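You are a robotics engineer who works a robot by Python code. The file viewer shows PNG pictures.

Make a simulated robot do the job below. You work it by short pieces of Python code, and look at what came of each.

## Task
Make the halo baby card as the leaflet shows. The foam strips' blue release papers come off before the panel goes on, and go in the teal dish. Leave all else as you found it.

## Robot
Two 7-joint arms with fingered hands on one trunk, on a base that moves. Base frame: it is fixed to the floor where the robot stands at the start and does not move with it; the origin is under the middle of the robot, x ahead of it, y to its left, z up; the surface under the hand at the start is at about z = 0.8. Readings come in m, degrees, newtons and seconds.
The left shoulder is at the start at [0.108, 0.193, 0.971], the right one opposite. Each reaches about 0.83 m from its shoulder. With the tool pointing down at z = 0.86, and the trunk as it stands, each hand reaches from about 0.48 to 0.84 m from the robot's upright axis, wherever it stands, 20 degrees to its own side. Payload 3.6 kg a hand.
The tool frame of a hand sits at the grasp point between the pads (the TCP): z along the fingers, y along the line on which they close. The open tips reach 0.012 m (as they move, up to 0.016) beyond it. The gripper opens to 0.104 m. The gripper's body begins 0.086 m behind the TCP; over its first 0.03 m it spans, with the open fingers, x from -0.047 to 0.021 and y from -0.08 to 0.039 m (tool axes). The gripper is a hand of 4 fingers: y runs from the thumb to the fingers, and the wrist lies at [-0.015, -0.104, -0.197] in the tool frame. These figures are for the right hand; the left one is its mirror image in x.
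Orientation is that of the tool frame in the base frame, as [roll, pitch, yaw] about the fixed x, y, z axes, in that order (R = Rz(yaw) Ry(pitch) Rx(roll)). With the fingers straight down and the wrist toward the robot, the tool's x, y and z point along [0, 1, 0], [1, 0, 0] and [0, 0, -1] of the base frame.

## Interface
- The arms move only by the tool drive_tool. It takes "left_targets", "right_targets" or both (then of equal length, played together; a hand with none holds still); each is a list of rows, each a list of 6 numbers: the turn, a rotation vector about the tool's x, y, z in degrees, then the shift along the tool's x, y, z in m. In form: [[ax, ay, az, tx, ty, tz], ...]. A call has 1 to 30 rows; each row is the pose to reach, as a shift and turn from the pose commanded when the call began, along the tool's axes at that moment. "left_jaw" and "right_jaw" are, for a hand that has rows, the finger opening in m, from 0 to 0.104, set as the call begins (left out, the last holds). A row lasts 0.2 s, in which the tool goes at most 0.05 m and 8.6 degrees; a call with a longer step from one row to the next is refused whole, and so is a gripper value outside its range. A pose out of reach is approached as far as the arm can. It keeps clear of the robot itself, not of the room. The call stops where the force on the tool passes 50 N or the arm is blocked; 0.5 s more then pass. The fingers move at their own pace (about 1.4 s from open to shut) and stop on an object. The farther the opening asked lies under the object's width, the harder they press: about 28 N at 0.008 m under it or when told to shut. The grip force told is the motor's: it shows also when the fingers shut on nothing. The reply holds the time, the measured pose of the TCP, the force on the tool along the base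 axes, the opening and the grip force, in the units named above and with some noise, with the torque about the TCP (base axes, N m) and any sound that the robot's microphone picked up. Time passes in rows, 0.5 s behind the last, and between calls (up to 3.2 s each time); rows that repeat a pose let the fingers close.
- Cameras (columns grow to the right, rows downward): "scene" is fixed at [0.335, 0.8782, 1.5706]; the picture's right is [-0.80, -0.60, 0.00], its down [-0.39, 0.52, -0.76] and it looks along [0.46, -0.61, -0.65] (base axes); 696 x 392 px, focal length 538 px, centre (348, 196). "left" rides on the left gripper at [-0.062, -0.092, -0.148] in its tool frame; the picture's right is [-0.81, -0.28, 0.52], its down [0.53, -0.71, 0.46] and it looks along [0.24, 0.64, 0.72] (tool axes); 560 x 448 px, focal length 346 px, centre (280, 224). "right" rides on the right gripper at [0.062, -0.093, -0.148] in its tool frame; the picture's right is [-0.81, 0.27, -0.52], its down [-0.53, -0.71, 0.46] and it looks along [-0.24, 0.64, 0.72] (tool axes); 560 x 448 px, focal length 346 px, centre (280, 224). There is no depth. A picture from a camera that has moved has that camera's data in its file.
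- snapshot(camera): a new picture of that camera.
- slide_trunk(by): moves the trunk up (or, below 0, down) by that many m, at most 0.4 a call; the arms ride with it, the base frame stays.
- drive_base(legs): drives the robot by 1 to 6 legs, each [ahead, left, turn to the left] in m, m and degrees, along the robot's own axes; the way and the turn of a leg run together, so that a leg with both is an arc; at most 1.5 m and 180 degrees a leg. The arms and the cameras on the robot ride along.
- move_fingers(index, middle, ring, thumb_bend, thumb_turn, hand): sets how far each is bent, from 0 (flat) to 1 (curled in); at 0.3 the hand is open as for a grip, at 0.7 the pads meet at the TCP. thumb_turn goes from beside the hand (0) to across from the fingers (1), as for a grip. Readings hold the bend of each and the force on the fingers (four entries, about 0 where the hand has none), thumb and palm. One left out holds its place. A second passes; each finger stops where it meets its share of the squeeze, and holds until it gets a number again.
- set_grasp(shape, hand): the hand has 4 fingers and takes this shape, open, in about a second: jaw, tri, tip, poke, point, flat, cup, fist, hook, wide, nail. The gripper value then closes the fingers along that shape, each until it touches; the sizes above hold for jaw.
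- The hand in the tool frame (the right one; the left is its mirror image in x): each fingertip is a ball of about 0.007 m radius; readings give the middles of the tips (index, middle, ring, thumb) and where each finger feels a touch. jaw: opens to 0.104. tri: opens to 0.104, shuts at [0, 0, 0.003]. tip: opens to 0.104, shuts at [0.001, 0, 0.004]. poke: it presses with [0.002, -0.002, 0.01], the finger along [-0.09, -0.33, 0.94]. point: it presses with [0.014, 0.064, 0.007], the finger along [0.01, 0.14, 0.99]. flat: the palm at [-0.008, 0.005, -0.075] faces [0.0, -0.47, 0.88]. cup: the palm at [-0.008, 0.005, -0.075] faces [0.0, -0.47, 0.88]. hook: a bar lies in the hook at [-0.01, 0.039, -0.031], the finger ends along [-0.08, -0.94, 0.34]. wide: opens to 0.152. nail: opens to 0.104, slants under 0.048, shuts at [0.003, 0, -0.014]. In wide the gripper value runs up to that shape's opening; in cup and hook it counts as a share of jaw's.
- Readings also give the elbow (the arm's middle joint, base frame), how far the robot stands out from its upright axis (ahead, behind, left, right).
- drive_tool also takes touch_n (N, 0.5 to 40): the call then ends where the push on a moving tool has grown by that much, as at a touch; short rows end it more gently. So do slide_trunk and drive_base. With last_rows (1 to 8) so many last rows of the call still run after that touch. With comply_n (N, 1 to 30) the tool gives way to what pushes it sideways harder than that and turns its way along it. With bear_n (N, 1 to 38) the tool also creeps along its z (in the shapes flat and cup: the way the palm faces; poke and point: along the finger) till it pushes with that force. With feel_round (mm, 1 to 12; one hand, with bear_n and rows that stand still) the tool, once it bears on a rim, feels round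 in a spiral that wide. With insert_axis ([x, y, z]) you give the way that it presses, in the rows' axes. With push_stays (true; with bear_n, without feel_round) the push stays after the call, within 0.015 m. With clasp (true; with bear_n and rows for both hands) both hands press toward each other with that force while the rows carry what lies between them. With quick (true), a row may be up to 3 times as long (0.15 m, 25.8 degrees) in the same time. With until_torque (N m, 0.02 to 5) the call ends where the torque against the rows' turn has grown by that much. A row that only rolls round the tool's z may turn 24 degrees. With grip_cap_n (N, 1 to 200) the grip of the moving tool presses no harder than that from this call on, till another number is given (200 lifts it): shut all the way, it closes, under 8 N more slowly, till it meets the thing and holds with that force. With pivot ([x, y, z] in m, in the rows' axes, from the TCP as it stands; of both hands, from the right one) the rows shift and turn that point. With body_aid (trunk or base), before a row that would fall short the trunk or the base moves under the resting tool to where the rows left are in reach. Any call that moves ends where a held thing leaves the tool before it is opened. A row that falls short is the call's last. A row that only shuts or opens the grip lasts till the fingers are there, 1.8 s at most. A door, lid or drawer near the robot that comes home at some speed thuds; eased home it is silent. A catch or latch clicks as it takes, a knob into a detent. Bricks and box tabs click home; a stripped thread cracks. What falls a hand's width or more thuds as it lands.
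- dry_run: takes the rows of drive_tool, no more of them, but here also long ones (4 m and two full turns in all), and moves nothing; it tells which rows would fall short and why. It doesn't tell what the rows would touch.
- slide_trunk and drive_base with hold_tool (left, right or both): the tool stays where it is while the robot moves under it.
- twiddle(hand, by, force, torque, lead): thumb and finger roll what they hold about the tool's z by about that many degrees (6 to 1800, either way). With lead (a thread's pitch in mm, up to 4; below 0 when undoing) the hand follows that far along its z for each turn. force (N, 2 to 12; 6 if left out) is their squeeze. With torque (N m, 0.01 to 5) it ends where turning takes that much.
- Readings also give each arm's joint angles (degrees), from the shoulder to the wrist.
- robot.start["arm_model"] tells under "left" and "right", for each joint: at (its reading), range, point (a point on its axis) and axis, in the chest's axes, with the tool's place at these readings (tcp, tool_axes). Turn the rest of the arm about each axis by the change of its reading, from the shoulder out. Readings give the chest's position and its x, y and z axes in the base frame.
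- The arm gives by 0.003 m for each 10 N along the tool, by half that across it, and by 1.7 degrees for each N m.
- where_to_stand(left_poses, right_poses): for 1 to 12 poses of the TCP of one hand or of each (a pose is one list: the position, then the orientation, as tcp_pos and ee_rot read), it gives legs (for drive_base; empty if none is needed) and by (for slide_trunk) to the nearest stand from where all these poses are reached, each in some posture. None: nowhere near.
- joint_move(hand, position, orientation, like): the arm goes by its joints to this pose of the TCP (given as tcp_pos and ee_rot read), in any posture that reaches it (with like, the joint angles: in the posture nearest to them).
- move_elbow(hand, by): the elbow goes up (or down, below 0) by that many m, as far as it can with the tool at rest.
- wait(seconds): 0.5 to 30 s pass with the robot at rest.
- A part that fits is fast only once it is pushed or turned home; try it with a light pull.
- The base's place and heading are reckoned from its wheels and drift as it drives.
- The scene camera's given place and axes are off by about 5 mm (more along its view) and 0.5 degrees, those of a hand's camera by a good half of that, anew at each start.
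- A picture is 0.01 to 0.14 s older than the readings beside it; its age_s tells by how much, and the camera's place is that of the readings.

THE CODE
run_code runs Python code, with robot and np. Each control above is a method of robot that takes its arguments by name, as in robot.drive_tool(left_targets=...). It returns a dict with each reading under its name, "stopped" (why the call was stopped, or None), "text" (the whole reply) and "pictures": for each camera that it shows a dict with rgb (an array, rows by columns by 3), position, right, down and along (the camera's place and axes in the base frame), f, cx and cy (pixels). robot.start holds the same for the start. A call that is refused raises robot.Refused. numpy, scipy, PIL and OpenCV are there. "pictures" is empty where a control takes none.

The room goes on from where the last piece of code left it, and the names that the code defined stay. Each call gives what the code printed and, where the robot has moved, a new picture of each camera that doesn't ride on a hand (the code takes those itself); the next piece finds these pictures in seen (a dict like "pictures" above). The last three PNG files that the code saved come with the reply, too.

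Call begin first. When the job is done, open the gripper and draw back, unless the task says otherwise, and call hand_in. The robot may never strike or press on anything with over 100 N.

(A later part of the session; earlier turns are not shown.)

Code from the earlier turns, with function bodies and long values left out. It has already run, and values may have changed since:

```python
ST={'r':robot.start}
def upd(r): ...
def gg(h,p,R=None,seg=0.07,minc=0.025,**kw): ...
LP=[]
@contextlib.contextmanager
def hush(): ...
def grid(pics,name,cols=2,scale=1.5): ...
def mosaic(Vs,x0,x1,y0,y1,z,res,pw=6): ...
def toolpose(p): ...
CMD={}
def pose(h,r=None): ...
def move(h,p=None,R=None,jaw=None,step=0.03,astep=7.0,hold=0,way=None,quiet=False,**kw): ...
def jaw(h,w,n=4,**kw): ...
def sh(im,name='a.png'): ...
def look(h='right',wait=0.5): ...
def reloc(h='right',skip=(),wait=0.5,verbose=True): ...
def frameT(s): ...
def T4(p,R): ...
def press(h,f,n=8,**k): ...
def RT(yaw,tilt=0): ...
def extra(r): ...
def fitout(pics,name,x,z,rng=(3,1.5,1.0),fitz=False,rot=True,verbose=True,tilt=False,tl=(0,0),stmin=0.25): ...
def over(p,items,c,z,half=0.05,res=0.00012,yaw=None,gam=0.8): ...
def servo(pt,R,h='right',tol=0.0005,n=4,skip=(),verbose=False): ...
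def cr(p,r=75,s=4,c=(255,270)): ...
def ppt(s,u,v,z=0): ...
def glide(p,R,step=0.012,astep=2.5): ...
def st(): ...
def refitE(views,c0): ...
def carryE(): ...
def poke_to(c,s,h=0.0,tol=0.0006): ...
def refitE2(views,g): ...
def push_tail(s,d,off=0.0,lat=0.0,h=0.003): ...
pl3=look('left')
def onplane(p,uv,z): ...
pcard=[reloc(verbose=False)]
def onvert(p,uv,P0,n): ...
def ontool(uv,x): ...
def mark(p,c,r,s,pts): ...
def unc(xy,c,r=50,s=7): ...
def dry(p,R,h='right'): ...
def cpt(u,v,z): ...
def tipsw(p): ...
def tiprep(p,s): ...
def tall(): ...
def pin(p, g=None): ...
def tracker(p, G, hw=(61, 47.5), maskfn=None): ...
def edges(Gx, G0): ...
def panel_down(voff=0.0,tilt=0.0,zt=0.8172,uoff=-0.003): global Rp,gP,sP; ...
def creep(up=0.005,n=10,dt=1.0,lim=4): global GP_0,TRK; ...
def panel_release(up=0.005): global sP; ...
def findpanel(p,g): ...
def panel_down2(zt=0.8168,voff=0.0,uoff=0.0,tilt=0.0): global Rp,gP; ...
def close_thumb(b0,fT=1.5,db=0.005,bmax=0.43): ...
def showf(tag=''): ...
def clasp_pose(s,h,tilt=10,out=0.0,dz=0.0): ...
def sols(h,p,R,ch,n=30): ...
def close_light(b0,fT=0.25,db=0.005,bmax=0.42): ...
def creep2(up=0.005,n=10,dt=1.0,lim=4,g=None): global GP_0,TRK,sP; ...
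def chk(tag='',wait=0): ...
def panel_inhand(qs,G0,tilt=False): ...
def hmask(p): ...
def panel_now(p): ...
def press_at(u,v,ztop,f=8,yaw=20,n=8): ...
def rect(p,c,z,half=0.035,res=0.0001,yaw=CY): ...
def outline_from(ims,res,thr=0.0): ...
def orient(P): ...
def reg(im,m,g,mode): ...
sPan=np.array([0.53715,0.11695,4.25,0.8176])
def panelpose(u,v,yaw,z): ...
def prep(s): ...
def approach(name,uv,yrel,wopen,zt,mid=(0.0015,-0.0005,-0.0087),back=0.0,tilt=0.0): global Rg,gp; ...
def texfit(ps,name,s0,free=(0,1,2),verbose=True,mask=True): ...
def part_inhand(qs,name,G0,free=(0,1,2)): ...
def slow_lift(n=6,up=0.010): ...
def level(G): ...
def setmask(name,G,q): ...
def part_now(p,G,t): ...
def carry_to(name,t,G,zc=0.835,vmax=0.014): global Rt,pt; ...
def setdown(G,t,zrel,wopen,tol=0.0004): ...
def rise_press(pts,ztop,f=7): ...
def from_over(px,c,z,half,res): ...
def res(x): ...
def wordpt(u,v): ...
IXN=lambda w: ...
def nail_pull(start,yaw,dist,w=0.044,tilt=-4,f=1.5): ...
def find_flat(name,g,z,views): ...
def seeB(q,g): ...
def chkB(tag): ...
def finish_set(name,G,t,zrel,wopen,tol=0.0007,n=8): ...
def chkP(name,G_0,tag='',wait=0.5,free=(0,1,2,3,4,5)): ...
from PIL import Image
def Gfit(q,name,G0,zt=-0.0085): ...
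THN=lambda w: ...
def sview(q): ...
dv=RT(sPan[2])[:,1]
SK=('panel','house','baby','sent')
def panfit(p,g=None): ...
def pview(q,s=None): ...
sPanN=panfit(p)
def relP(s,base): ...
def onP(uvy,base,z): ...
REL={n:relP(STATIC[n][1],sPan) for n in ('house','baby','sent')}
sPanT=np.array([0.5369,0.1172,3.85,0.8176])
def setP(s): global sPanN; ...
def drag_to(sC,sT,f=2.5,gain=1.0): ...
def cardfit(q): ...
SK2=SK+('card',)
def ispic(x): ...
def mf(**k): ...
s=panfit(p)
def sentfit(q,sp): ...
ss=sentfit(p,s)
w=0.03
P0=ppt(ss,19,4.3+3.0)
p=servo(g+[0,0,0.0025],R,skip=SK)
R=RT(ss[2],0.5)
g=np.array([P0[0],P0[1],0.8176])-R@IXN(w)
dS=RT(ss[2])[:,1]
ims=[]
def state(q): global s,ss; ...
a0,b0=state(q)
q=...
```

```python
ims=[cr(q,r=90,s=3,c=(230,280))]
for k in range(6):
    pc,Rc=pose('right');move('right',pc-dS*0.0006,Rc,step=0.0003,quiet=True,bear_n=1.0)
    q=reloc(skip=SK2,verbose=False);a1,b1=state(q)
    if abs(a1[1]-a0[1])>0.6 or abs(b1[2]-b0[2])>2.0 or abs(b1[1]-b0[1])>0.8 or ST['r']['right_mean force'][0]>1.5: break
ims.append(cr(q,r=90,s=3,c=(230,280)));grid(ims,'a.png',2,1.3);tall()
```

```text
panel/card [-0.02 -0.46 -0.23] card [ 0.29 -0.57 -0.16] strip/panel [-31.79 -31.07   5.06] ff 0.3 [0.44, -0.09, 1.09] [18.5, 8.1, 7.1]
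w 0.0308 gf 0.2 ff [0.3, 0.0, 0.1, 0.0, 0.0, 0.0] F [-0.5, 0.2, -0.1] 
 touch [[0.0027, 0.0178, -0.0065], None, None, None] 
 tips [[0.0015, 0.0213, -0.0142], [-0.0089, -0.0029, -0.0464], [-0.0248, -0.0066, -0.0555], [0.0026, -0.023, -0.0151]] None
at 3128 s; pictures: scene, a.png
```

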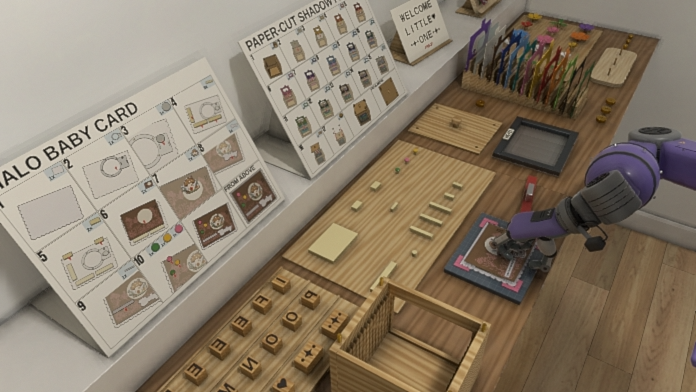

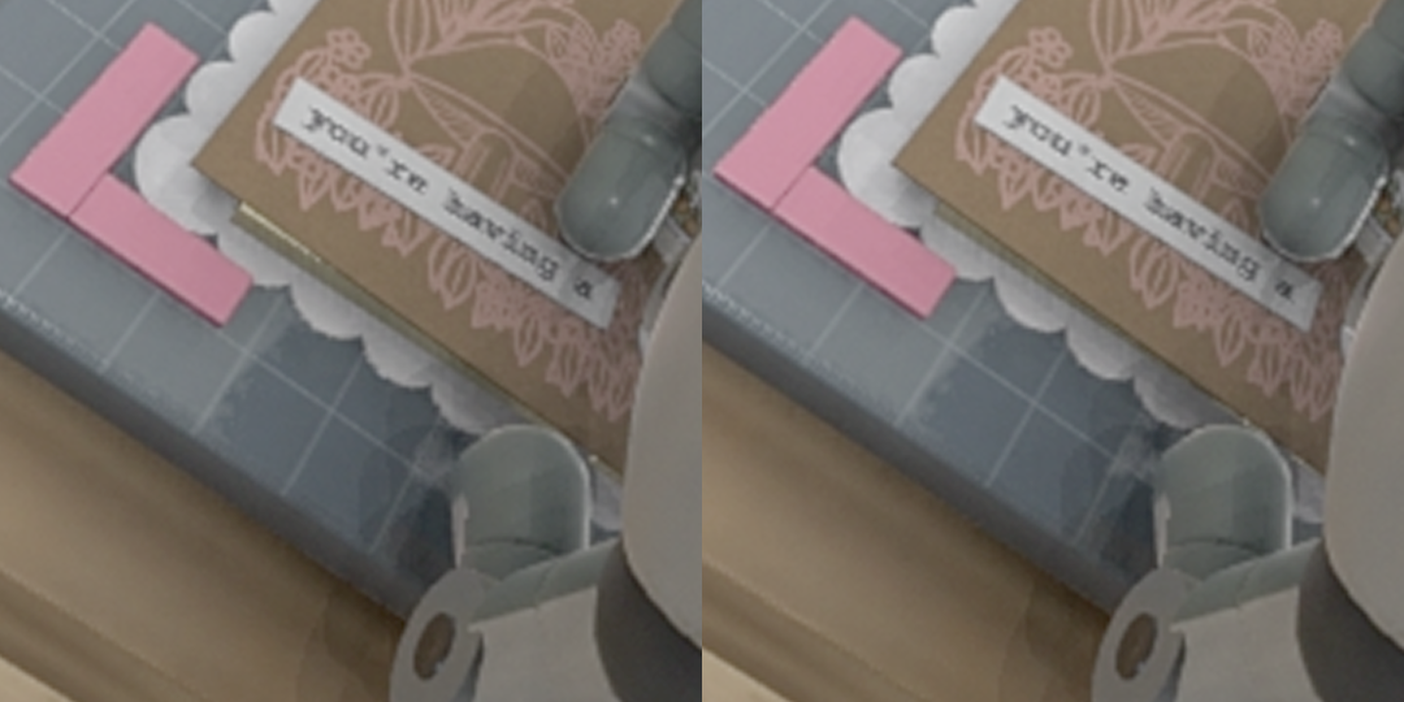

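```python
for k in range(3):
    pc,Rc=pose('right');move('right',pc-dS*0.0005,Rc,step=0.0003,quiet=True,bear_n=1.0)
    q=reloc(skip=SK2,verbose=False);a1,b1=state(q)
    if a1[1]<-1.1 or ST['r']['right_mean force'][0]>1.5: break
pc,Rc=pose('right');move('right',pc+dS*0.0012+[0,0,0.0008],Rc,step=0.0005,quiet=True);move('right',pc+dS*0.002+[0,0,0.02],Rc,step=0.003,quiet=True)
with hush(): assert gg('right',[0.545,0.07,0.865],RT(25),seg=0.1)
p=reloc(skip=SK);a1,b1=state(p);setP(s)
sh(over(p,[('panel',sPanT)],sPan,0.8176,half=0.08,res=0.00016,yaw=sPan[2]))
```

```text
panel/card [-0.05 -0.76 -0.15] card [ 0.22 -0.65 -0.21] strip/panel [-31.81 -31.04   5.42] ff 2.2 [-0.06, -0.01, 1.36] [18.0, 9.3, 6.2]
panel/card [ 0.31 -1.93 -0.1 ] card [ 0.17 -0.53 -0.23] strip/panel [-31.81 -30.99   5.72] ff 0.5 [0.34, -0.73, 0.39] [17.9, 8.4, 6.8]
camfit n 833 d [-0.26 -0.66  0.66  1.73 -0.87 -0.53] sd [0.19 0.25 0.23] tool [0.5446 0.0694 0.8648] cmd [0.5443 0.0698 0.865 ]
panel/card [ 0.24 -2.21 -0.13] card [ 0.07 -0.12 -0.1 ] strip/panel [-31.49 -30.64   5.51] ff 0.0 [0.27, -0.16, 0.4] [74.9, 50.5, 60.5]
at 3135 s; pictures: scene, a.png
```

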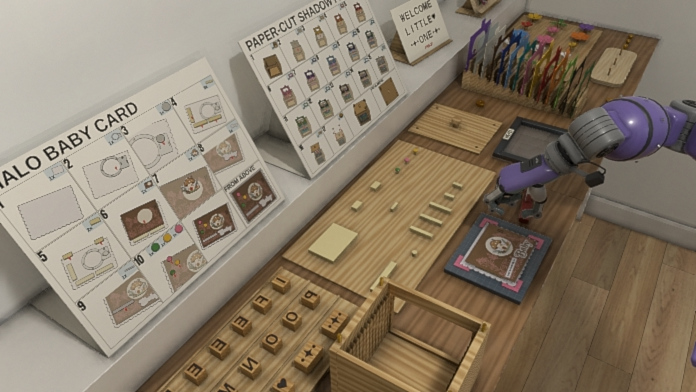

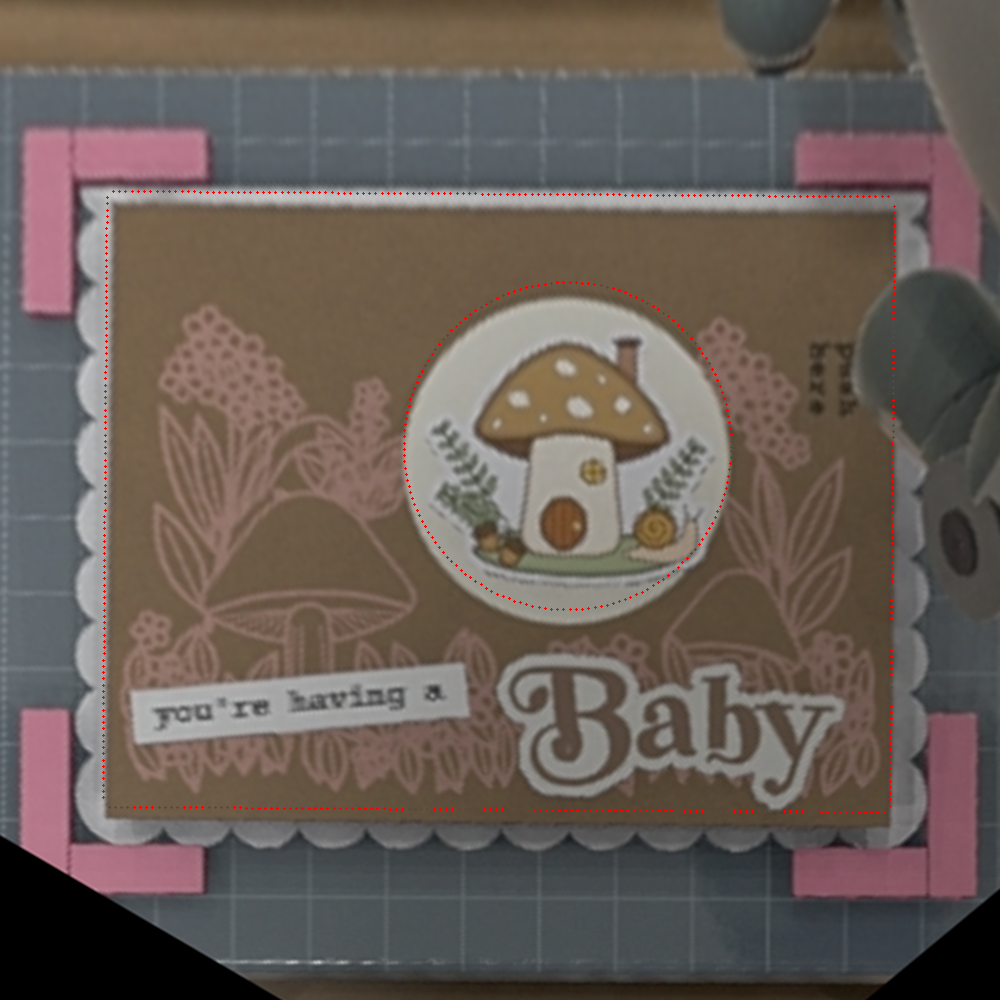

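```python
with hush(): assert gg('right',[0.54,0.11,0.87],RT(5),seg=0.1)
upd(robot.set_grasp(shape='tip',hand='right'));jaw('right',0.104,n=10,grip_cap_n=200);tall()
R=RT(sPanN[2],0.3);P0=ppt(sPanN,1.5,0.5);g=np.array([P0[0],P0[1],0.8238])
with hush(): assert gg('right',g+[0,0,0.012],R,seg=0.1)
reloc(skip=SK);p=servo(g+[0,0,0.004],R,skip=SK);print(tiprep(p,sPanN)[[0,3]].tolist())
for dz in np.arange(0.002,-0.0052,-0.001):
    r=move('right',g+[0,0,dz],R,quiet=True);q=reloc(skip=SK,verbose=False);print('%.4f'%(g[2]+dz),tiprep(q,sPanN)[[0,3]].tolist(),ST['r']['right_finger forces'],ST['r'].get('right_touch'))
    if max(ST['r']['right_finger forces'])>0.5: break
a1,b1=state(q);sh(pview(q,sPanT))
```

```text
w 0.0919 gf 0.1 ff [0.0, 0.0, 0.0, 0.0, 0.1, 0.0] F [0.4, -0.1, 0.8] 
 touch None 
 tips [[0.0004, 0.058, 0.0023], [-0.0089, -0.0029, -0.0464], [-0.0248, -0.0066, -0.0555], [-0.0009, -0.0597, 0.0015]] None
camfit n 633 d [ 0.38 -1.    0.98  0.93 -1.54  0.8 ] sd [0.17 0.21 0.21] tool [0.5351 0.1176 0.8349] cmd [0.5347 0.1162 0.8355]
servo err mm [-0.26 -0.08  0.16] its 1
[[1.5, 58.2, 8.1], [2.1, -59.5, 8.8]]
0.8258 [[1.7, 59.7, 6.0], [2.9, -58.0, 5.8]] [0.0, 0.0, 0.1, 0.0, 0.0, 0.0] None
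0.8248 [[1.3, 58.4, 6.1], [2.6, -59.3, 6.0]] [0.0, 0.0, 0.0, 0.0, 0.1, 0.1] None
0.8238 [[1.4, 58.4, 4.1], [2.5, -59.3, 3.9]] [0.0, 0.0, 0.1, 0.0, 0.0, 0.1] None
0.8228 [[1.4, 58.3, 2.6], [2.7, -59.4, 3.3]] [0.0, 0.0, 0.0, 0.0, 0.0, 0.0] None
0.8218 [[1.5, 58.3, 2.5], [2.8, -59.4, 3.3]] [0.0, 0.0, 0.0, 0.0, 0.0, 0.0] None
0.8208 [[1.3, 58.4, 1.3], [1.6, -59.9, 1.0]] [0.2, 0.0, 0.0, 0.1, 0.9, 0.0] [None, None, None, [-0.0003, -0.0598, 0.008]]
panel/card [ 0.14 -2.08 -0.04] card [ 0.02 -0.19 -0.13] strip/panel [-31.71 -30.72   5.62] ff 0.2 [0.61, 0.37, 1.38] [41.8, 85.4, 0.3]
at 3158 s; pictures: scene, a.png
```

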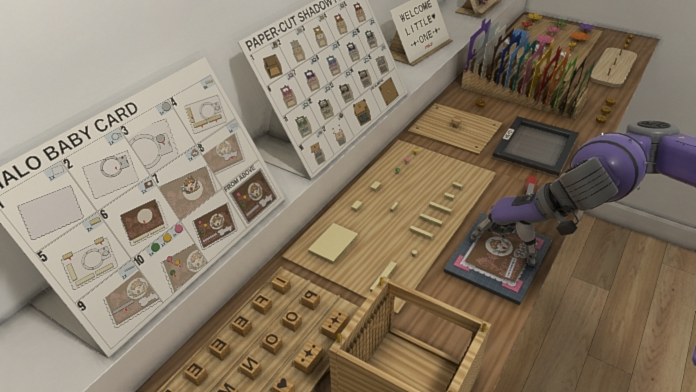

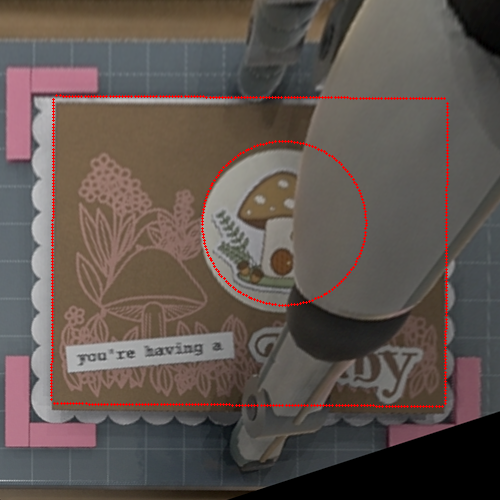

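```python
R=RT(sPanT[2]+0.4,0.7);P0=ppt(sPanT,1.7,0.5);g=np.array([P0[0],P0[1],0.8226])
move('right',pose('right')[0]+[0,0,0.002],R,step=0.001,quiet=True)
p=servo(g,R,skip=SK,tol=0.0006,n=3);print(tiprep(p,sPanT)[[0,3]].tolist());tall()
jaw('right',0.092,n=8,grip_cap_n=1.5);tall();q=reloc(skip=SK);print(tiprep(q,sPanT)[[0,3]].tolist());s=panfit(q,sPanT);print(relP(s,sPanT).round(2));sh(pview(q,sPanT))
```

```text
servo err mm [-0.09 -0.01 -0.38] its 2
[[0.8, 58.4, 3.0], [1.6, -58.9, 2.0]]
w 0.0924 gf 0.1 ff [0.0, 0.0, 0.1, 0.1, 0.0, 0.0] F [-0.3, -0.2, 0.2] 
 touch None 
 tips [[0.0004, 0.058, 0.0023], [-0.0089, -0.0029, -0.0464], [-0.0248, -0.0066, -0.0555], [0.0006, -0.0593, 0.0019]] None
w 0.0929 gf 1.4 ff [3.6, 0.0, 0.0, 0.0, 2.6, 0.0] F [0.2, 0.4, 2.5] 
 touch [[0.0007, 0.049, 0.0056], None, None, [0.0001, -0.0494, 0.0053]] 
 tips [[-0.0003, 0.0541, 0.0039], [-0.0091, -0.0029, -0.0489], [-0.0246, -0.0076, -0.0582], [-0.0006, -0.056, 0.0016]] None
camfit n 604 d [ 1.09 -1.47  0.78  1.13 -0.31  0.51] sd [0.16 0.21 0.2 ] tool [0.5368 0.1156 0.8233] cmd [0.5374 0.1155 0.8222]
[[1.6, 53.9, 2.5], [2.5, -56.2, 3.4]]
[ 0.44 -0.62 -0.04]
at 3169 s; pictures: scene, a.png
```

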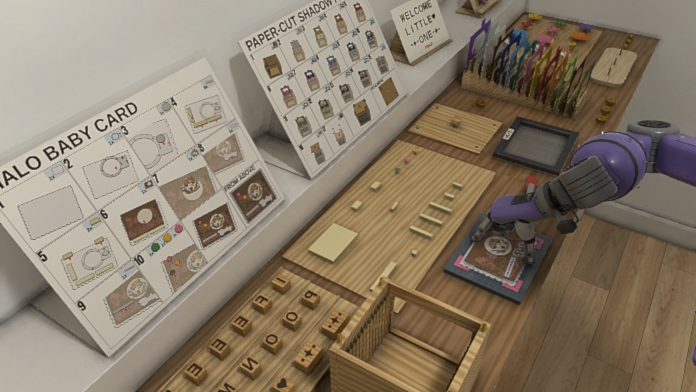

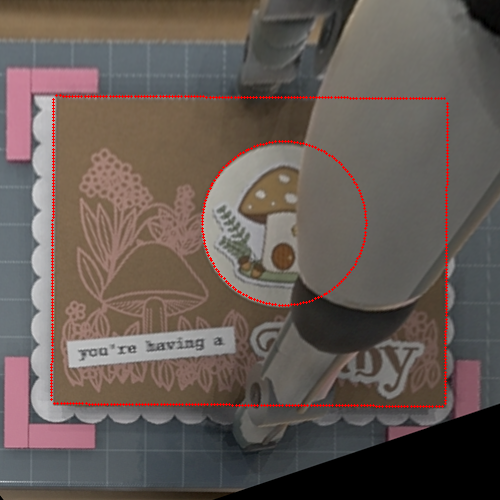

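```python
jaw('right',0.101,n=5,grip_cap_n=200);tall()
R=RT(sPanT[2]+0.4,1.1)
pc,Rc=pose('right');g=np.array([g[0],g[1],0.8215])+dv*0.0006
move('right',g+[0,0,0.001],R,step=0.001,quiet=True)
with hush(): press('right',1.2,8)
q=reloc(skip=SK,verbose=False);print(tiprep(q,sPanT)[[0,3]].tolist());tall()
r=upd(robot.drive_tool(right_targets=[[0]*6]*8,right_jaw=0.094,grip_cap_n=1.5,bear_n=1.5));CMD.pop('right',None);tall()
q=reloc(skip=SK);print(tiprep(q,sPanT)[[0,3]].tolist());s=panfit(q,sPanT);print(relP(s,sPanT).round(2),relP(cardfit(q),sPanT).round(2));tall()
```

```text
w 0.0901 gf 0.1 ff [0.1, 0.0, 0.0, 0.0, 0.0, 0.1] F [0.4, -1.1, 0.2] 
 touch None 
 tips [[-0.0001, 0.0569, 0.0012], [-0.0088, -0.0027, -0.048], [-0.0257, -0.0067, -0.0541], [0.0002, -0.0597, 0.002]] None
[[1.2, 57.8, 4.2], [1.2, -55.2, 2.2]]
w 0.0874 gf 0.1 ff [0.0, 0.1, 0.1, 0.0, 3.0, 0.0] F [-1.1, -0.6, 2.9] 
 touch [None, None, None, [0.0002, -0.0561, 0.0087]] 
 tips [[-0.0001, 0.0569, 0.0012], [-0.0088, -0.0027, -0.048], [-0.0257, -0.0067, -0.0541], [0.0009, -0.0562, 0.0012]] None
w 0.0917 gf 0.1 ff [2.6, 0.1, 0.0, 0.1, 2.2, 0.0] F [-0.1, -0.5, 2.1] 
 touch [[0.0004, 0.0493, 0.0074], None, None, [0.0002, -0.0487, 0.0061]] 
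 tips [[0.0002, 0.0537, 0.0032], [-0.0088, -0.0027, -0.048], [-0.0257, -0.0067, -0.0541], [-0.0009, -0.0543, 0.0028]] None
camfit n 543 d [ 0.46 -0.97  1.84 -0.17 -0.9   0.03] sd [0.16 0.19 0.19] tool [0.5378 0.1157 0.8241] cmd [0.537  0.1161 0.8237]
[[0.9, 54.5, 4.5], [2.9, -53.4, 2.5]]
[0.29 1.62 0.18] [-0.04 -0.02 -0.27]
w 0.0916 gf 0.1 ff [2.7, 0.0, 0.0, 0.0, 2.1, 0.0] F [0.2, 0.7, 2.7] 
 touch [[0.0002, 0.0506, 0.007], None, None, [0.0002, -0.0494, 0.0059]] 
 tips [[0.0002, 0.0537, 0.0032], [-0.0088, -0.0027, -0.048], [-0.0257, -0.0067, -0.0541], [-0.0009, -0.0543, 0.0028]] None
at 3177 s; pictures: scene
```

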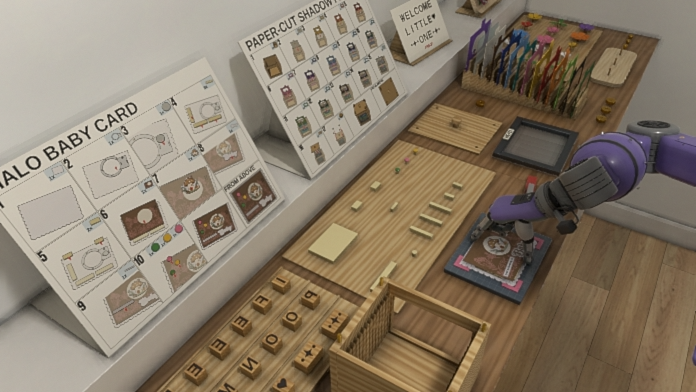

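```python
pc,Rc=pose('right');jaw('right',0.104,n=5,grip_cap_n=200);move('right',pc+[0,0,0.008],Rc,step=0.002,quiet=True)
jaw('right',0.0995,n=8,grip_cap_n=200);upd(robot.wait(seconds=1.5));tall()
q=reloc(skip=SK);s=panfit(q,s);print(relP(s,sPanT).round(2));print(tiprep(q,s)[[0,3]].tolist());print(ST['r']['right_bend'])
```

```text
w 0.0966 gf 0.0 ff [0.0, 0.0, 0.0, 0.1, 0.1, 0.0] F [0.1, -0.5, -0.3] 
 touch None 
 tips [[0.0003, 0.056, 0.0028], [-0.0081, -0.0034, -0.0476], [-0.0257, -0.0067, -0.0541], [0.0, -0.0581, 0.0022]] None
camfit n 607 d [ 0.66 -0.99  1.18  1.87 -0.91 -0.51] sd [0.16 0.2  0.2 ] tool [0.5383 0.1158 0.8307] cmd [0.5378 0.1157 0.8321]
[0.31 0.57 0.43]
[[0.8, 56.8, 11.4], [1.3, -57.3, 9.8]]
[0.32, 0.93, 0.95, 0.33, 0.97]
at 3184 s; pictures: scene
```

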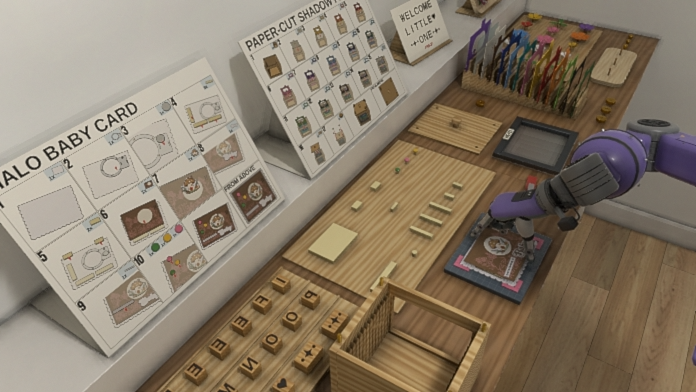

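```python
tl=0.3;R=RT(sPanT[2]+0.3,tl);P0=ppt(sPanT,1.8,0.9);g=np.array([P0[0],P0[1],0.8225])
p=servo(g+[0,0,0.004],R,skip=SK,tol=0.0005);print(tiprep(p,sPanT)[[0,3]].tolist())
for dz in np.arange(0.003,-0.0032,-0.0007):
    r=move('right',g+[0,0,dz],R,quiet=True);q=reloc(skip=SK,verbose=False);f=ST['r']['right_finger forces'];print('%.4f'%(g[2]+dz),tiprep(q,sPanT)[[0,3]].tolist(),f[0],f[4],ST['r'].get('right_touch'))
    if max(f)>0.6: break
s=panfit(q,s);print(relP(s,sPanT).round(2),relP(cardfit(q),sPanT).round(2))
```

```text
servo err mm [-0.08  0.37 -0.34] its 2
[[1.2, 56.8, 5.5], [1.4, -57.3, 6.6]]
0.8255 [[0.8, 57.1, 5.2], [2.1, -57.0, 4.7]] 0.0 0.0 None
0.8248 [[1.7, 57.6, 5.1], [3.0, -56.5, 5.0]] 0.0 0.0 None
0.8241 [[0.9, 56.8, 4.4], [1.8, -57.3, 4.6]] 0.0 0.0 None
0.8234 [[2.2, 57.0, 2.8], [2.9, -57.1, 3.0]] 0.0 0.1 None
0.8227 [[0.8, 56.2, 2.9], [1.6, -57.9, 3.2]] 0.0 0.0 None
0.8220 [[1.6, 56.8, 1.9], [2.4, -57.3, 2.2]] 0.0 0.3 None
0.8213 [[1.1, 56.8, 2.0], [1.8, -57.3, 1.5]] 0.1 0.6 [None, None, None, [0.0, -0.0556, 0.0093]]
0.8206 [[1.0, 56.6, 1.0], [1.5, -56.3, 0.7]] 1.1 1.3 [[0.0, 0.0551, 0.0085], None, None, [0.0004, -0.055, 0.0082]]
[0.23 0.2  0.22] [-0.1  -0.   -0.26]
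at 3195 s; pictures: scene
```

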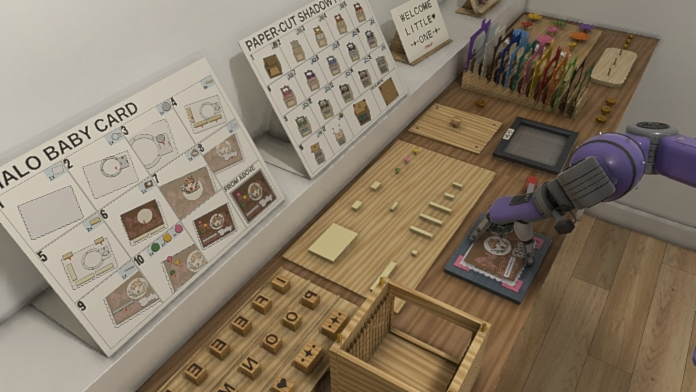

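```python
pc,Rc=pose('right');move('right',pc+[0,0,0.0004],Rc,quiet=True)
jaw('right',0.093,n=5,grip_cap_n=1.5);tall()
q=reloc(skip=SK,wait=0);print(tiprep(q,sPanT)[[0,3]].tolist());s=panfit(q,s);print(relP(s,sPanT).round(2))
GP_0=np.linalg.inv(T4(*toolpose(q)))@frameT(s);TRK=tracker(q,GP_0);p0,R0_=pose('right')
def chk(tag='',wait=0):
    q=look(wait=wait);Gx,e=TRK(q);print(tag,edges(Gx,GP_0),'e %.2f'%e,ST['r']['right_finger forces'],ST['r']['right_tcp_pos'],ST['r']['right_force'],extra(ST['r'])[1:]);return q,Gx
glide(p0+[0,0,0.0045],R0_,step=0.0015);q1,Gx=chk('up');q2,Gx=chk('0.7s',0.7);tall()
grid([q,q2],'a.png',2,1.4)
```

```text
w 0.0963 gf 1.4 ff [1.5, 0.0, 0.0, 0.0, 3.1, 0.0] F [-0.2, -0.7, 3.5] 
 touch [[0.0005, 0.0521, 0.0057], None, None, [-0.0011, -0.0538, 0.0076]] 
 tips [[0.0001, 0.0562, 0.0032], [-0.0091, -0.0026, -0.0496], [-0.0248, -0.0071, -0.0582], [-0.0008, -0.0563, 0.0036]] None
camfit n 551 d [ 1.24 -1.94  1.41  1.67 -1.89 -0.41] sd [0.17 0.19 0.19] tool [0.5369 0.1165 0.8218] cmd [0.5375 0.1157 0.8217]
[[0.4, 56.2, 1.1], [1.7, -56.3, 0.5]]
[0.22 0.32 0.17]
up near 3.4 far 3.6 dx 0.4 dy 0.4 yaw -0.0 roll -0.0 e 0.04 [0.8, 0.1, 0.0, 0.0, 1.1, 0.1] [0.5365, 0.1196, 0.8254] [-1.2, 0.0, 1.5] []
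0.7s near 3.4 far 3.7 dx 0.6 dy 0.3 yaw -0.1 roll 0.0 e 0.03 [1.9, 0.0, 0.0, 0.0, 1.5, 0.1] [0.5367, 0.1195, 0.8255] [0.4, 0.4, 2.0] []
w 0.0928 gf 1.4 ff [1.9, 0.0, 0.0, 0.0, 1.5, 0.1] F [0.4, 0.4, 2.0] 
 touch [[-0.0003, 0.0494, 0.0076], None, None, [0.0, -0.0492, 0.0074]] 
 tips [[-0.0005, 0.0547, 0.0037], [-0.0091, -0.0026, -0.0496], [-0.0248, -0.0071, -0.0582], [0.0, -0.0527, 0.0035]] None
at 3199 s; pictures: scene, a.png
```

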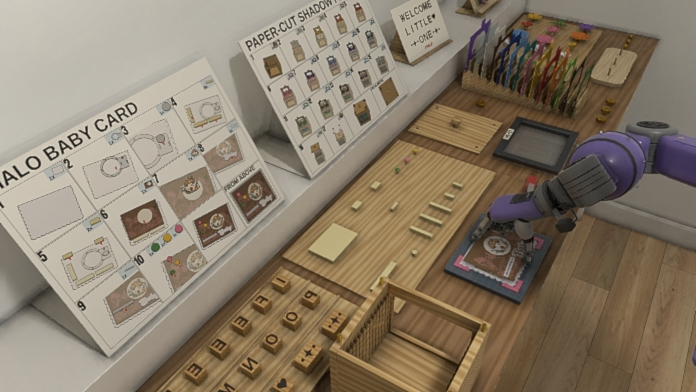

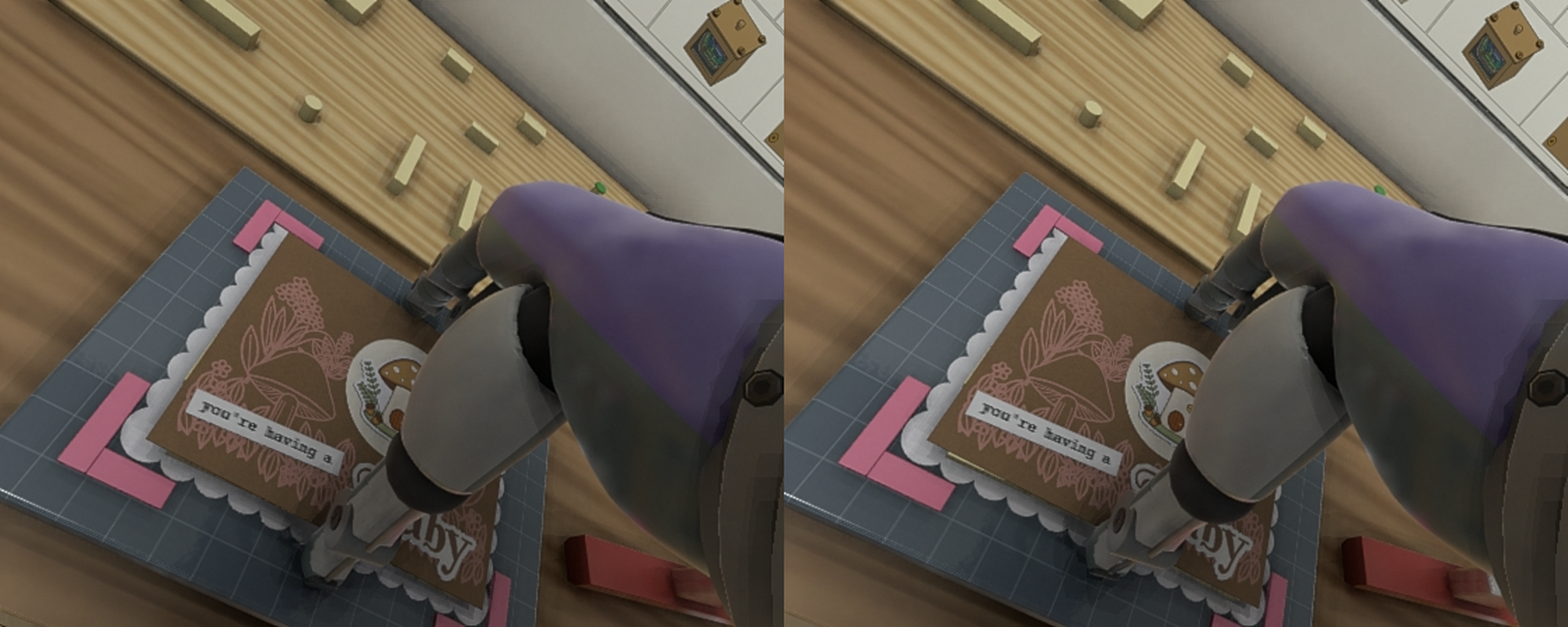

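```python
def seat_grip(cap=2.0,wc=0.093,tl=0.3):
    global s,q
    jaw('right',0.104,n=4,grip_cap_n=200);jaw('right',0.1000,n=6,grip_cap_n=200)
    R=RT(sPanT[2]+0.3,tl);P0=ppt(sPanT,1.8,0.6);g=np.array([P0[0],P0[1],0.8225])
    p=servo(g+[0,0,0.003],R,skip=SK,tol=0.0005);print(tiprep(p,sPanT)[[0,3]].tolist())
    for dz in np.arange(0.002,-0.0032,-0.0007):
        r=move('right',g+[0,0,dz],R,quiet=True);f=r['right_finger forces']
        if max(f)>0.5: break
    q=reloc(skip=SK,verbose=False);print('bottom',tiprep(q,sPanT)[[0,3]].tolist(),f[0],f[4],ST['r'].get('right_touch'))
    pc,Rc=pose('right');move('right',pc+[0,0,0.0006],Rc,quiet=True)
    jaw('right',wc,n=6,grip_cap_n=cap)
    for k in range(8):
        q=reloc(skip=SK,verbose=False,wait=0.7);r=ST['r'];t=r.get('right_touch');print(tiprep(q,sPanT)[[0,3]].tolist(),st(),r['right_mean force'],t)
        if t and t[0] and t[3] and t[0][1]-t[3][1]<0.1005: break
        pc,Rc=pose('right');move('right',pc+[0,0,0.0003],Rc,quiet=True)
    s=panfit(q,s);print(relP(s,sPanT).round(2))
seat_grip()
```

```text
servo err mm [ 0.08 -0.76 -0.21] its 3
[[2.6, 55.7, 5.1], [2.7, -57.4, 5.3]]
bottom [[2.1, 55.6, 1.8], [2.2, -57.5, 1.9]] 0.6 0.3 [[0.0001, 0.0503, 0.0076], None, None, None]
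[[1.5, 54.6, 1.9], [1.7, -55.1, 2.5]] (0.0959, 1.8, 2.0, 1.8) [0.01, -0.05, 1.54] [[0.0002, 0.0493, 0.0061], None, None, [0.0011, -0.0502, 0.0059]]
[0.07 0.33 0.24]
at 3216 s; pictures: scene
```

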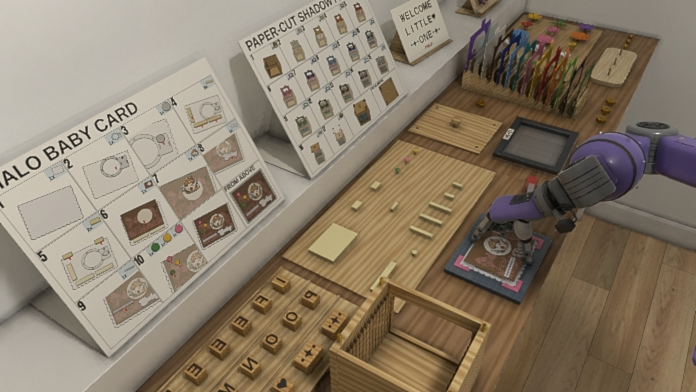

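```python
with hush(): press('right',3.5,8)
q=reloc(skip=SK,verbose=False,wait=0);print(tiprep(q,sPanT)[[0,3]].tolist());tall();s=panfit(q,s);print(relP(s,sPanT).round(2))
GP_0=np.linalg.inv(T4(*toolpose(q)))@frameT(s);TRK=tracker(q,GP_0);p0,R0_=pose('right')
r=move('right',p0+[0,0,0.012],R0_,step=0.006,quiet=True,grip_cap_n=1.0)
q1,Gx=chk('up');q2,Gx=chk('0.5s',0.5);tall()
grid([q1,q2],'a.png',2,1.4)
```

```text
[[1.4, 54.6, 0.5], [1.6, -55.1, 1.3]]
w 0.096 gf 2.0 ff [2.5, 0.0, 0.0, 0.0, 2.8, 0.0] F [-0.5, 0.4, 2.2] 
 touch [[-0.0005, 0.0488, 0.0042], None, None, [0.0003, -0.0514, 0.0062]] 
 tips [[-0.0002, 0.0537, 0.0042], [-0.0095, -0.0032, -0.0509], [-0.0245, -0.0074, -0.0592], [0.0, -0.056, 0.0032]] None
[0.04 0.33 0.3 ]
right pos [0.5347, 0.1207, 0.8333] rot [179.9, 0.0, 94.6] F [0.2, 0.1, 0.8] w 0.0917 gf 0.0 ff [0.0, 0.0, 0.1, 0.0, 0.0, 0.1] el [0.3862, -0.1815, 0.9576] stop stopped in row 2 (right hand): the held thing left the tool; the commanded pose is now the measured one
up near 10.3 far 10.3 dx 0.3 dy -0.2 yaw -0.0 roll 0.1 e 0.06 [0.0, 0.0, 0.1, 0.0, 0.0, 0.1] [0.5347, 0.1207, 0.8333] [0.2, 0.1, 0.8] ['stopped in row 2 (right hand): the held thing left the tool; the commanded pose is now the measured one']
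0.5s near 10.3 far 10.2 dx 0.3 dy -0.2 yaw -0.0 roll 0.1 e 0.06 [0.0, 0.0, 0.0, 0.0, 0.0, 0.0] [0.5347, 0.1207, 0.8332] [0.3, 0.7, -0.4] []
w 0.0931 gf 0.1 ff [0.0, 0.0, 0.0, 0.0, 0.0, 0.0] F [0.3, 0.7, -0.4] 
 touch None 
 tips [[-0.0002, 0.0537, 0.0042], [-0.0091, -0.0033, -0.0469], [-0.0245, -0.0076, -0.055], [-0.0001, -0.054, 0.0026]] None
at 3219 s; pictures: scene, a.png
```

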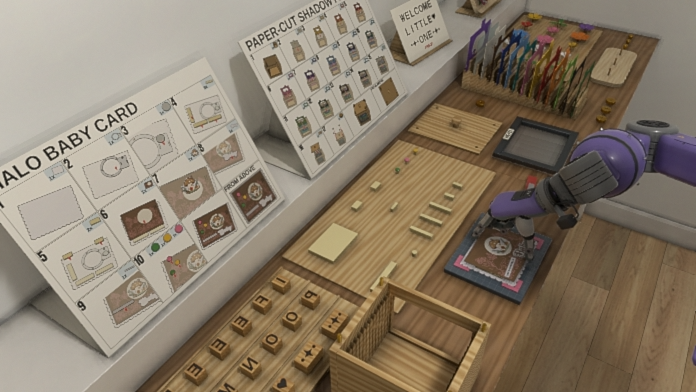

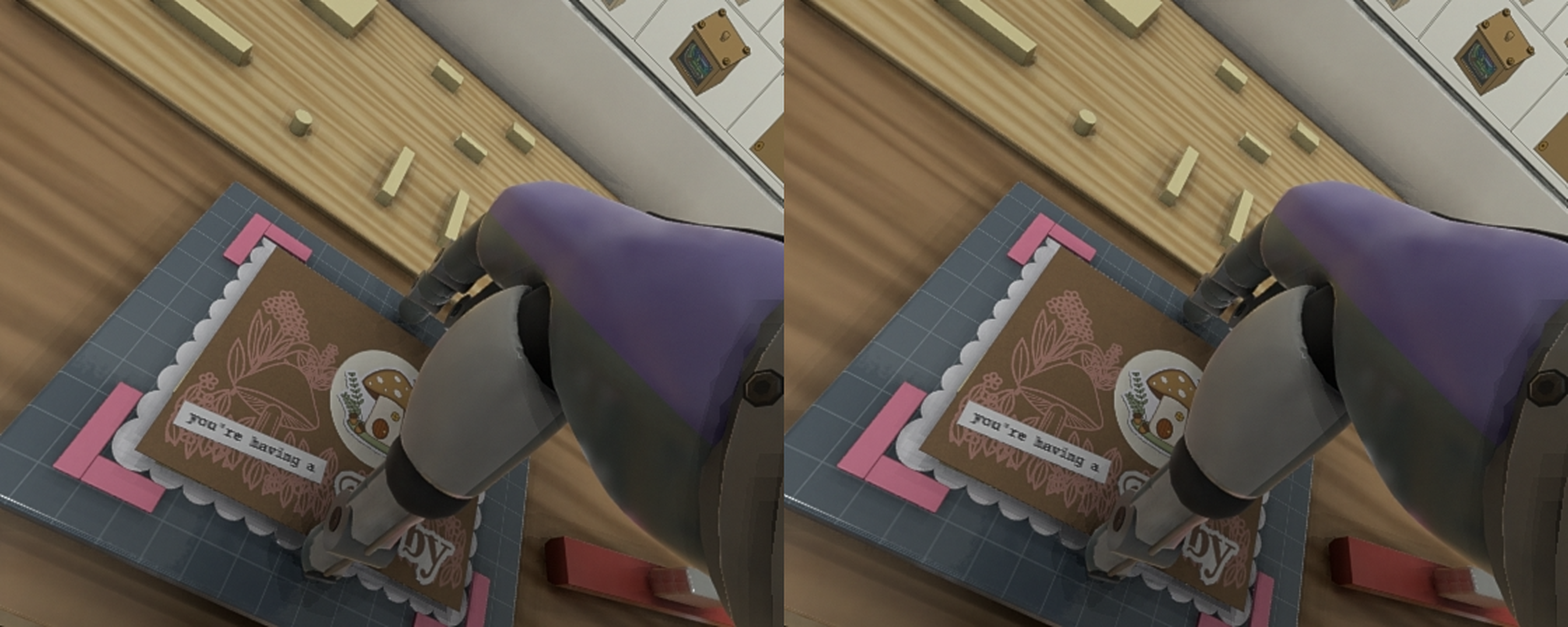

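```python
def bondtest(sign=1,u=0.0,lim=0.8,fmax=0.9,n=12):
    global s,q
    jaw('right',0.104,n=6,grip_cap_n=200)
    R=RT(sPanT[2],0.3);P0=ppt(s,u,0.6+1.0*sign);g=np.array([P0[0],P0[1],0.8222])
    pc,Rc=pose('right')
    if np.linalg.norm((pc-g)[:2])>0.003:
        with hush(): assert gg('right',g+[0,0,0.012],R,seg=0.1)
    reloc(skip=SK,verbose=False);p=servo(g+[0,0,0.005],R,skip=SK)
    for dz in (0.003,0.001,0):
        r=move('right',g+[0,0,dz],R,quiet=True)
        if max(r['right_finger forces'])>0.5: print('touch',dz);break
    e0=None
    for k in range(n):
        q=reloc(skip=SK2,verbose=False);s=panfit(q,s);c=cardfit(q);e=relP(s,c);f=ST['r']['right_finger forces'];print('panel/card',e.round(2),'card',relP(c,sPanT).round(2),f[0],f[4],ST['r']['right_mean force'],tiprep(q,s)[3 if sign>0 else 0].tolist())
        if e0 is None: e0=e
        if abs(e[1]-e0[1])>lim or max(f)>fmax: break
        pc,Rc=pose('right');move('right',np.r_[(pc+sign*dv*0.0005)[:2],g[2]],R,step=0.00025,quiet=True)
    print(ST['r'].get('right_touch'))
    pc,Rc=pose('right');move('right',pc-sign*dv*0.002+[0,0,0.001],Rc,step=0.001,quiet=True);move('right',pc-sign*dv*0.002+[0,0,0.012],Rc,step=0.003,quiet=True)
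    q=reloc(skip=SK2,verbose=False);s=panfit(q,s);c=cardfit(q);print('after: panel/card',relP(s,c).round(2),'card',relP(c,sPanT).round(2))
bondtest(-1,u=1.5,lim=0.6)
```

```text
servo err mm [-0.3  -0.17 -0.42] its 3
panel/card [ 0.22 -0.02  0.53] card [-0.03 -0.53 -0.37] 0.0 0.0 [0.08, -0.22, -0.18] [2.0, 56.5, 1.9]
panel/card [ 0.22 -0.02  0.51] card [-0.04 -0.46 -0.3 ] 0.1 0.0 [-0.18, 0.55, -0.03] [2.0, 56.4, 1.0]
panel/card [ 0.22 -0.03  0.52] card [-0.04 -0.46 -0.31] 0.0 0.1 [0.14, -0.18, 0.29] [2.0, 56.4, 1.0]
panel/card [ 0.21 -0.28  0.56] card [-0.05 -0.51 -0.33] 0.1 0.3 [0.04, -0.37, 0.48] [1.5, 56.3, 1.3]
panel/card [ 0.21 -1.27  0.62] card [-0.05 -0.47 -0.27] 0.1 0.0 [0.12, -0.2, 0.2] [1.4, 56.2, 1.4]
None
after: panel/card [ 0.22 -1.36  0.57] card [-0.06 -0.36 -0.21]
at 3236 s; pictures: scene
```

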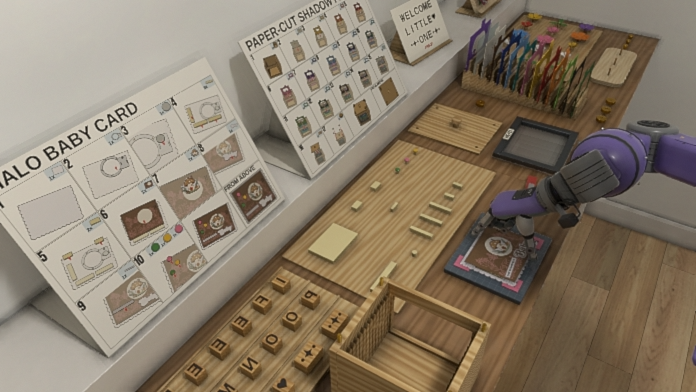

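```python
pc,Rc=pose('right');move('right',pc+[0,0,0.025],Rc,step=0.008,quiet=True)
upd(robot.set_grasp(shape='nail',hand='right'));jaw('right',0.03,n=12,grip_cap_n=200);upd(robot.wait(seconds=1.5));tall()
THC=np.array(ST['r']['right_fingertips'][3])
R=RT(sPanT[2]+45,12);setP(s)
def thumb_to(u,v,zc,base=None):
    P=ppt(sPanN if base is None else base,u,v);return np.array([P[0],P[1],zc])-R@THC
g=thumb_to(-1,-49.3-10,0.8176+0.004);print(g,dry(g+[0,0,0.03],R),dry(g,R))
with hush(): assert gg('right',g+[0,0,0.02],R,seg=0.1)
p=reloc(skip=SK);s=panfit(p,s);setP(s);print(relP(s,sPanT).round(2));g=thumb_to(-1,-49.3-10,0.8176+0.004)
move('right',g+[0,0,0.006],R,step=0.004,quiet=True);p=servo(g+[0,0,0.001],R,skip=SK);print(tiprep(p,s)[[0,3]].tolist());tall()
sh(np.array(Image.fromarray(p['rgb']).resize((1120,896),Image.LANCZOS)))
```

```text
w 0.0295 gf 0.0 ff [0.0, 0.1, 0.0, 0.0, 0.0, 0.1] F [-0.2, 0.2, -1.1] 
 touch None 
 tips [[0.0018, 0.022, -0.0138], [-0.0091, -0.0033, -0.0469], [-0.0245, -0.0076, -0.055], [0.0021, -0.0235, -0.015]] None
[0.4947 0.1319 0.8118] every row is in reach every row is in reach
camfit n 496 d [-0.33 -0.74  1.15  1.58 -0.45 -0.42] sd [0.17 0.25 0.22] tool [0.4964 0.1304 0.8312] cmd [0.4947 0.1319 0.8318]
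[ 0.4  -1.65  0.52]
servo err mm [-0.13 -0.26 -0.18] its 1
[[-32.0, -27.4, 13.1], [-0.7, -59.4, 4.9]]
w 0.0298 gf 0.0 ff [0.0, 0.0, 0.1, 0.1, 0.0, 0.1] F [0.1, 0.3, 0.4] 
 touch None 
 tips [[0.0018, 0.022, -0.0138], [-0.0091, -0.0033, -0.0469], [-0.0245, -0.0076, -0.055], [0.0021, -0.0235, -0.015]] None
at 3251 s; pictures: scene, a.png
```

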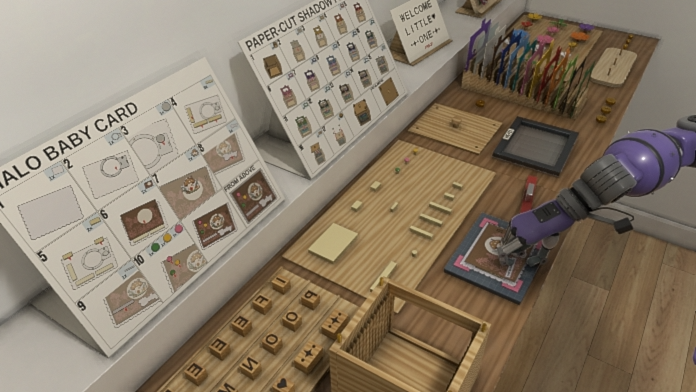

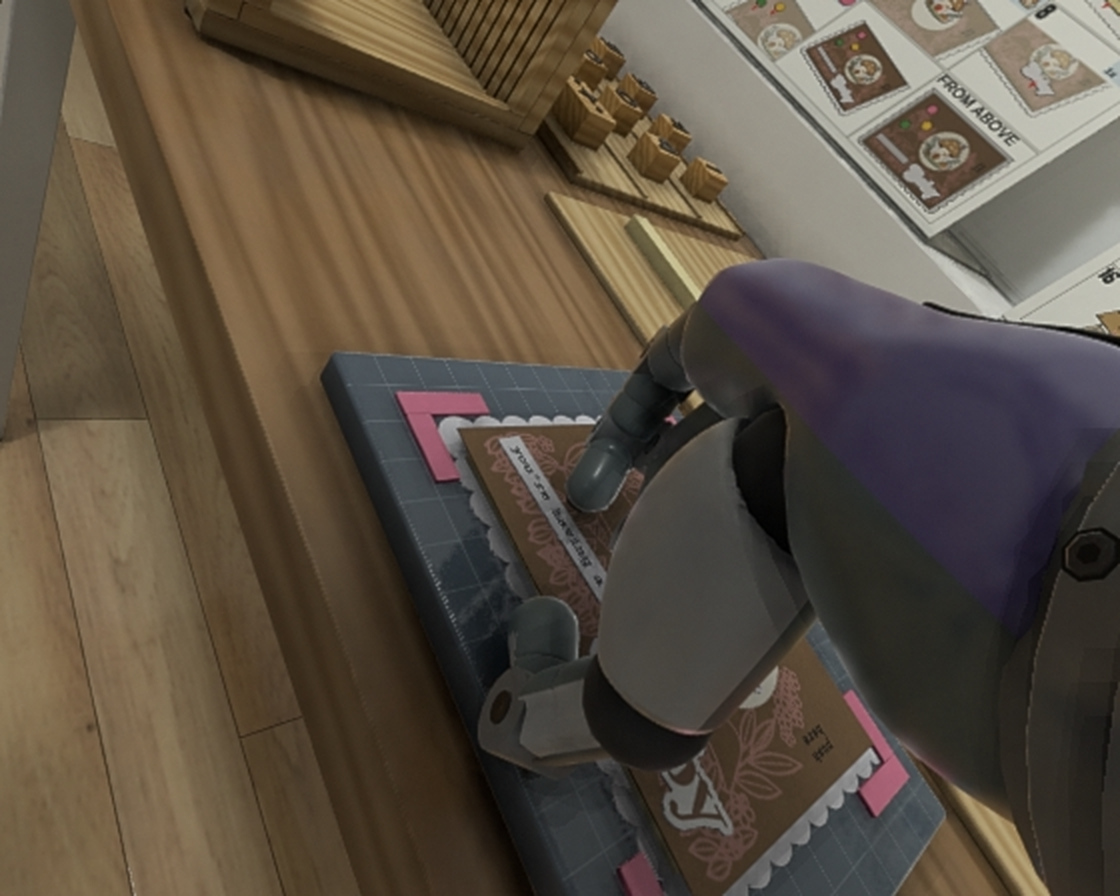

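```python
zc=0.8176+0.0036
move('right',thumb_to(-1,-58.0,zc),R,step=0.001,quiet=True)
e0=None
for k in range(10):
    q=reloc(skip=SK,verbose=False);s=panfit(q,s);e=relP(s,sPanT);t=tiprep(q,sPanN)[3];print(e.round(2),t.tolist(),st(),ST['r'].get('right_touch'))
    if e0 is None: e0=e
    if e[1]-e0[1]>0.3 or t[1]>-55.0 or ST['r']['right_finger forces'][4]>0.6: break
    pc,Rc=pose('right');move('right',np.r_[(pc+dv*0.0006)[:2],thumb_to(0,0,zc)[2]],R,step=0.0003,quiet=True)
GP_0=np.linalg.inv(T4(*toolpose(q)))@frameT(s);TRK=tracker(q,GP_0);p0,R0_=pose('right');qH0=q;sH0=s.copy()
def hinge(tag=''):
    q=reloc(skip=SK,verbose=False);Gx,e=TRK(q);W=np.linalg.inv(frameT(sPanT))@T4(*toolpose(q))@Gx
    n=(W[:3,3]+W[:3,1]*-0.0493)*1000;f=(W[:3,3]+W[:3,1]*0.0493)*1000
    print(tag,'near',n.round(1),'far',f.round(1),'yaw %.1f roll %.1f'%(np.degrees(np.arctan2(W[1,0],W[0,0])),np.degrees(W[2,0])),'e %.2f'%e,'thumb',tiprep(q,sPanT)[3].tolist(),ST['r']['right_finger forces'][4]);return q,n,f
hinge('0')
for h in (1.0,2.0,3.0,4.0):
    move('right',p0+[0,0,h/1000]+dv*min(h,2)*0.0004,R,step=0.0005,quiet=True);q,n,f=hinge(h)
grid([qH0,q],'a.png',2,1.4)
```

```text
[ 0.19 -1.76  0.45] [-1.3, -58.4, 4.9] (0.0298, 0.1, 0.0, 0.1) None
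[ 0.16 -1.73  0.42] [-1.7, -58.6, 3.0] (0.03, 0.1, 0.0, 0.3) [None, None, None, [0.0006, -0.0462, -0.0108]]
[ 0.21 -1.74  0.42] [-0.9, -57.6, 2.1] (0.0302, 0.1, 0.0, 0.4) [None, None, None, [-0.0007, -0.0472, -0.0113]]
[ 0.31 -1.75  0.49] [-1.7, -56.9, 3.6] (0.0302, 0.0, 0.0, 0.0) None
[ 0.17 -1.18  0.21] [-2.5, -55.9, 3.5] (0.0302, 0.0, 0.0, 0.1) None
0 near [  0.4 -50.5   0. ] far [-0.  48.1  0. ] yaw 0.2 roll 0.0 e 0.01 thumb [-1.6, -57.6, 3.5] 0.0
1.0 near [  0.9 -50.4   0.2] far [-0.  48.2 -0. ] yaw 0.5 roll -0.1 e 0.03 thumb [-0.5, -57.2, 4.6] 0.1
2.0 near [  0.3 -50.2   1.7] far [ 0.  48.4 -0.2] yaw 0.2 roll -0.0 e 0.04 thumb [-1.6, -57.3, 6.1] 0.0
3.0 near [  0.4 -50.1   1.7] far [ 0.  48.4 -0.2] yaw 0.2 roll -0.0 e 0.04 thumb [-1.6, -57.3, 6.1] 0.1
4.0 near [ -0.2 -49.4   4. ] far [ 0.1 49.1 -0.2] yaw -0.2 roll -0.0 e 0.06 thumb [-2.1, -56.3, 8.5] 0.0
at 3264 s; pictures: scene, a.png
```

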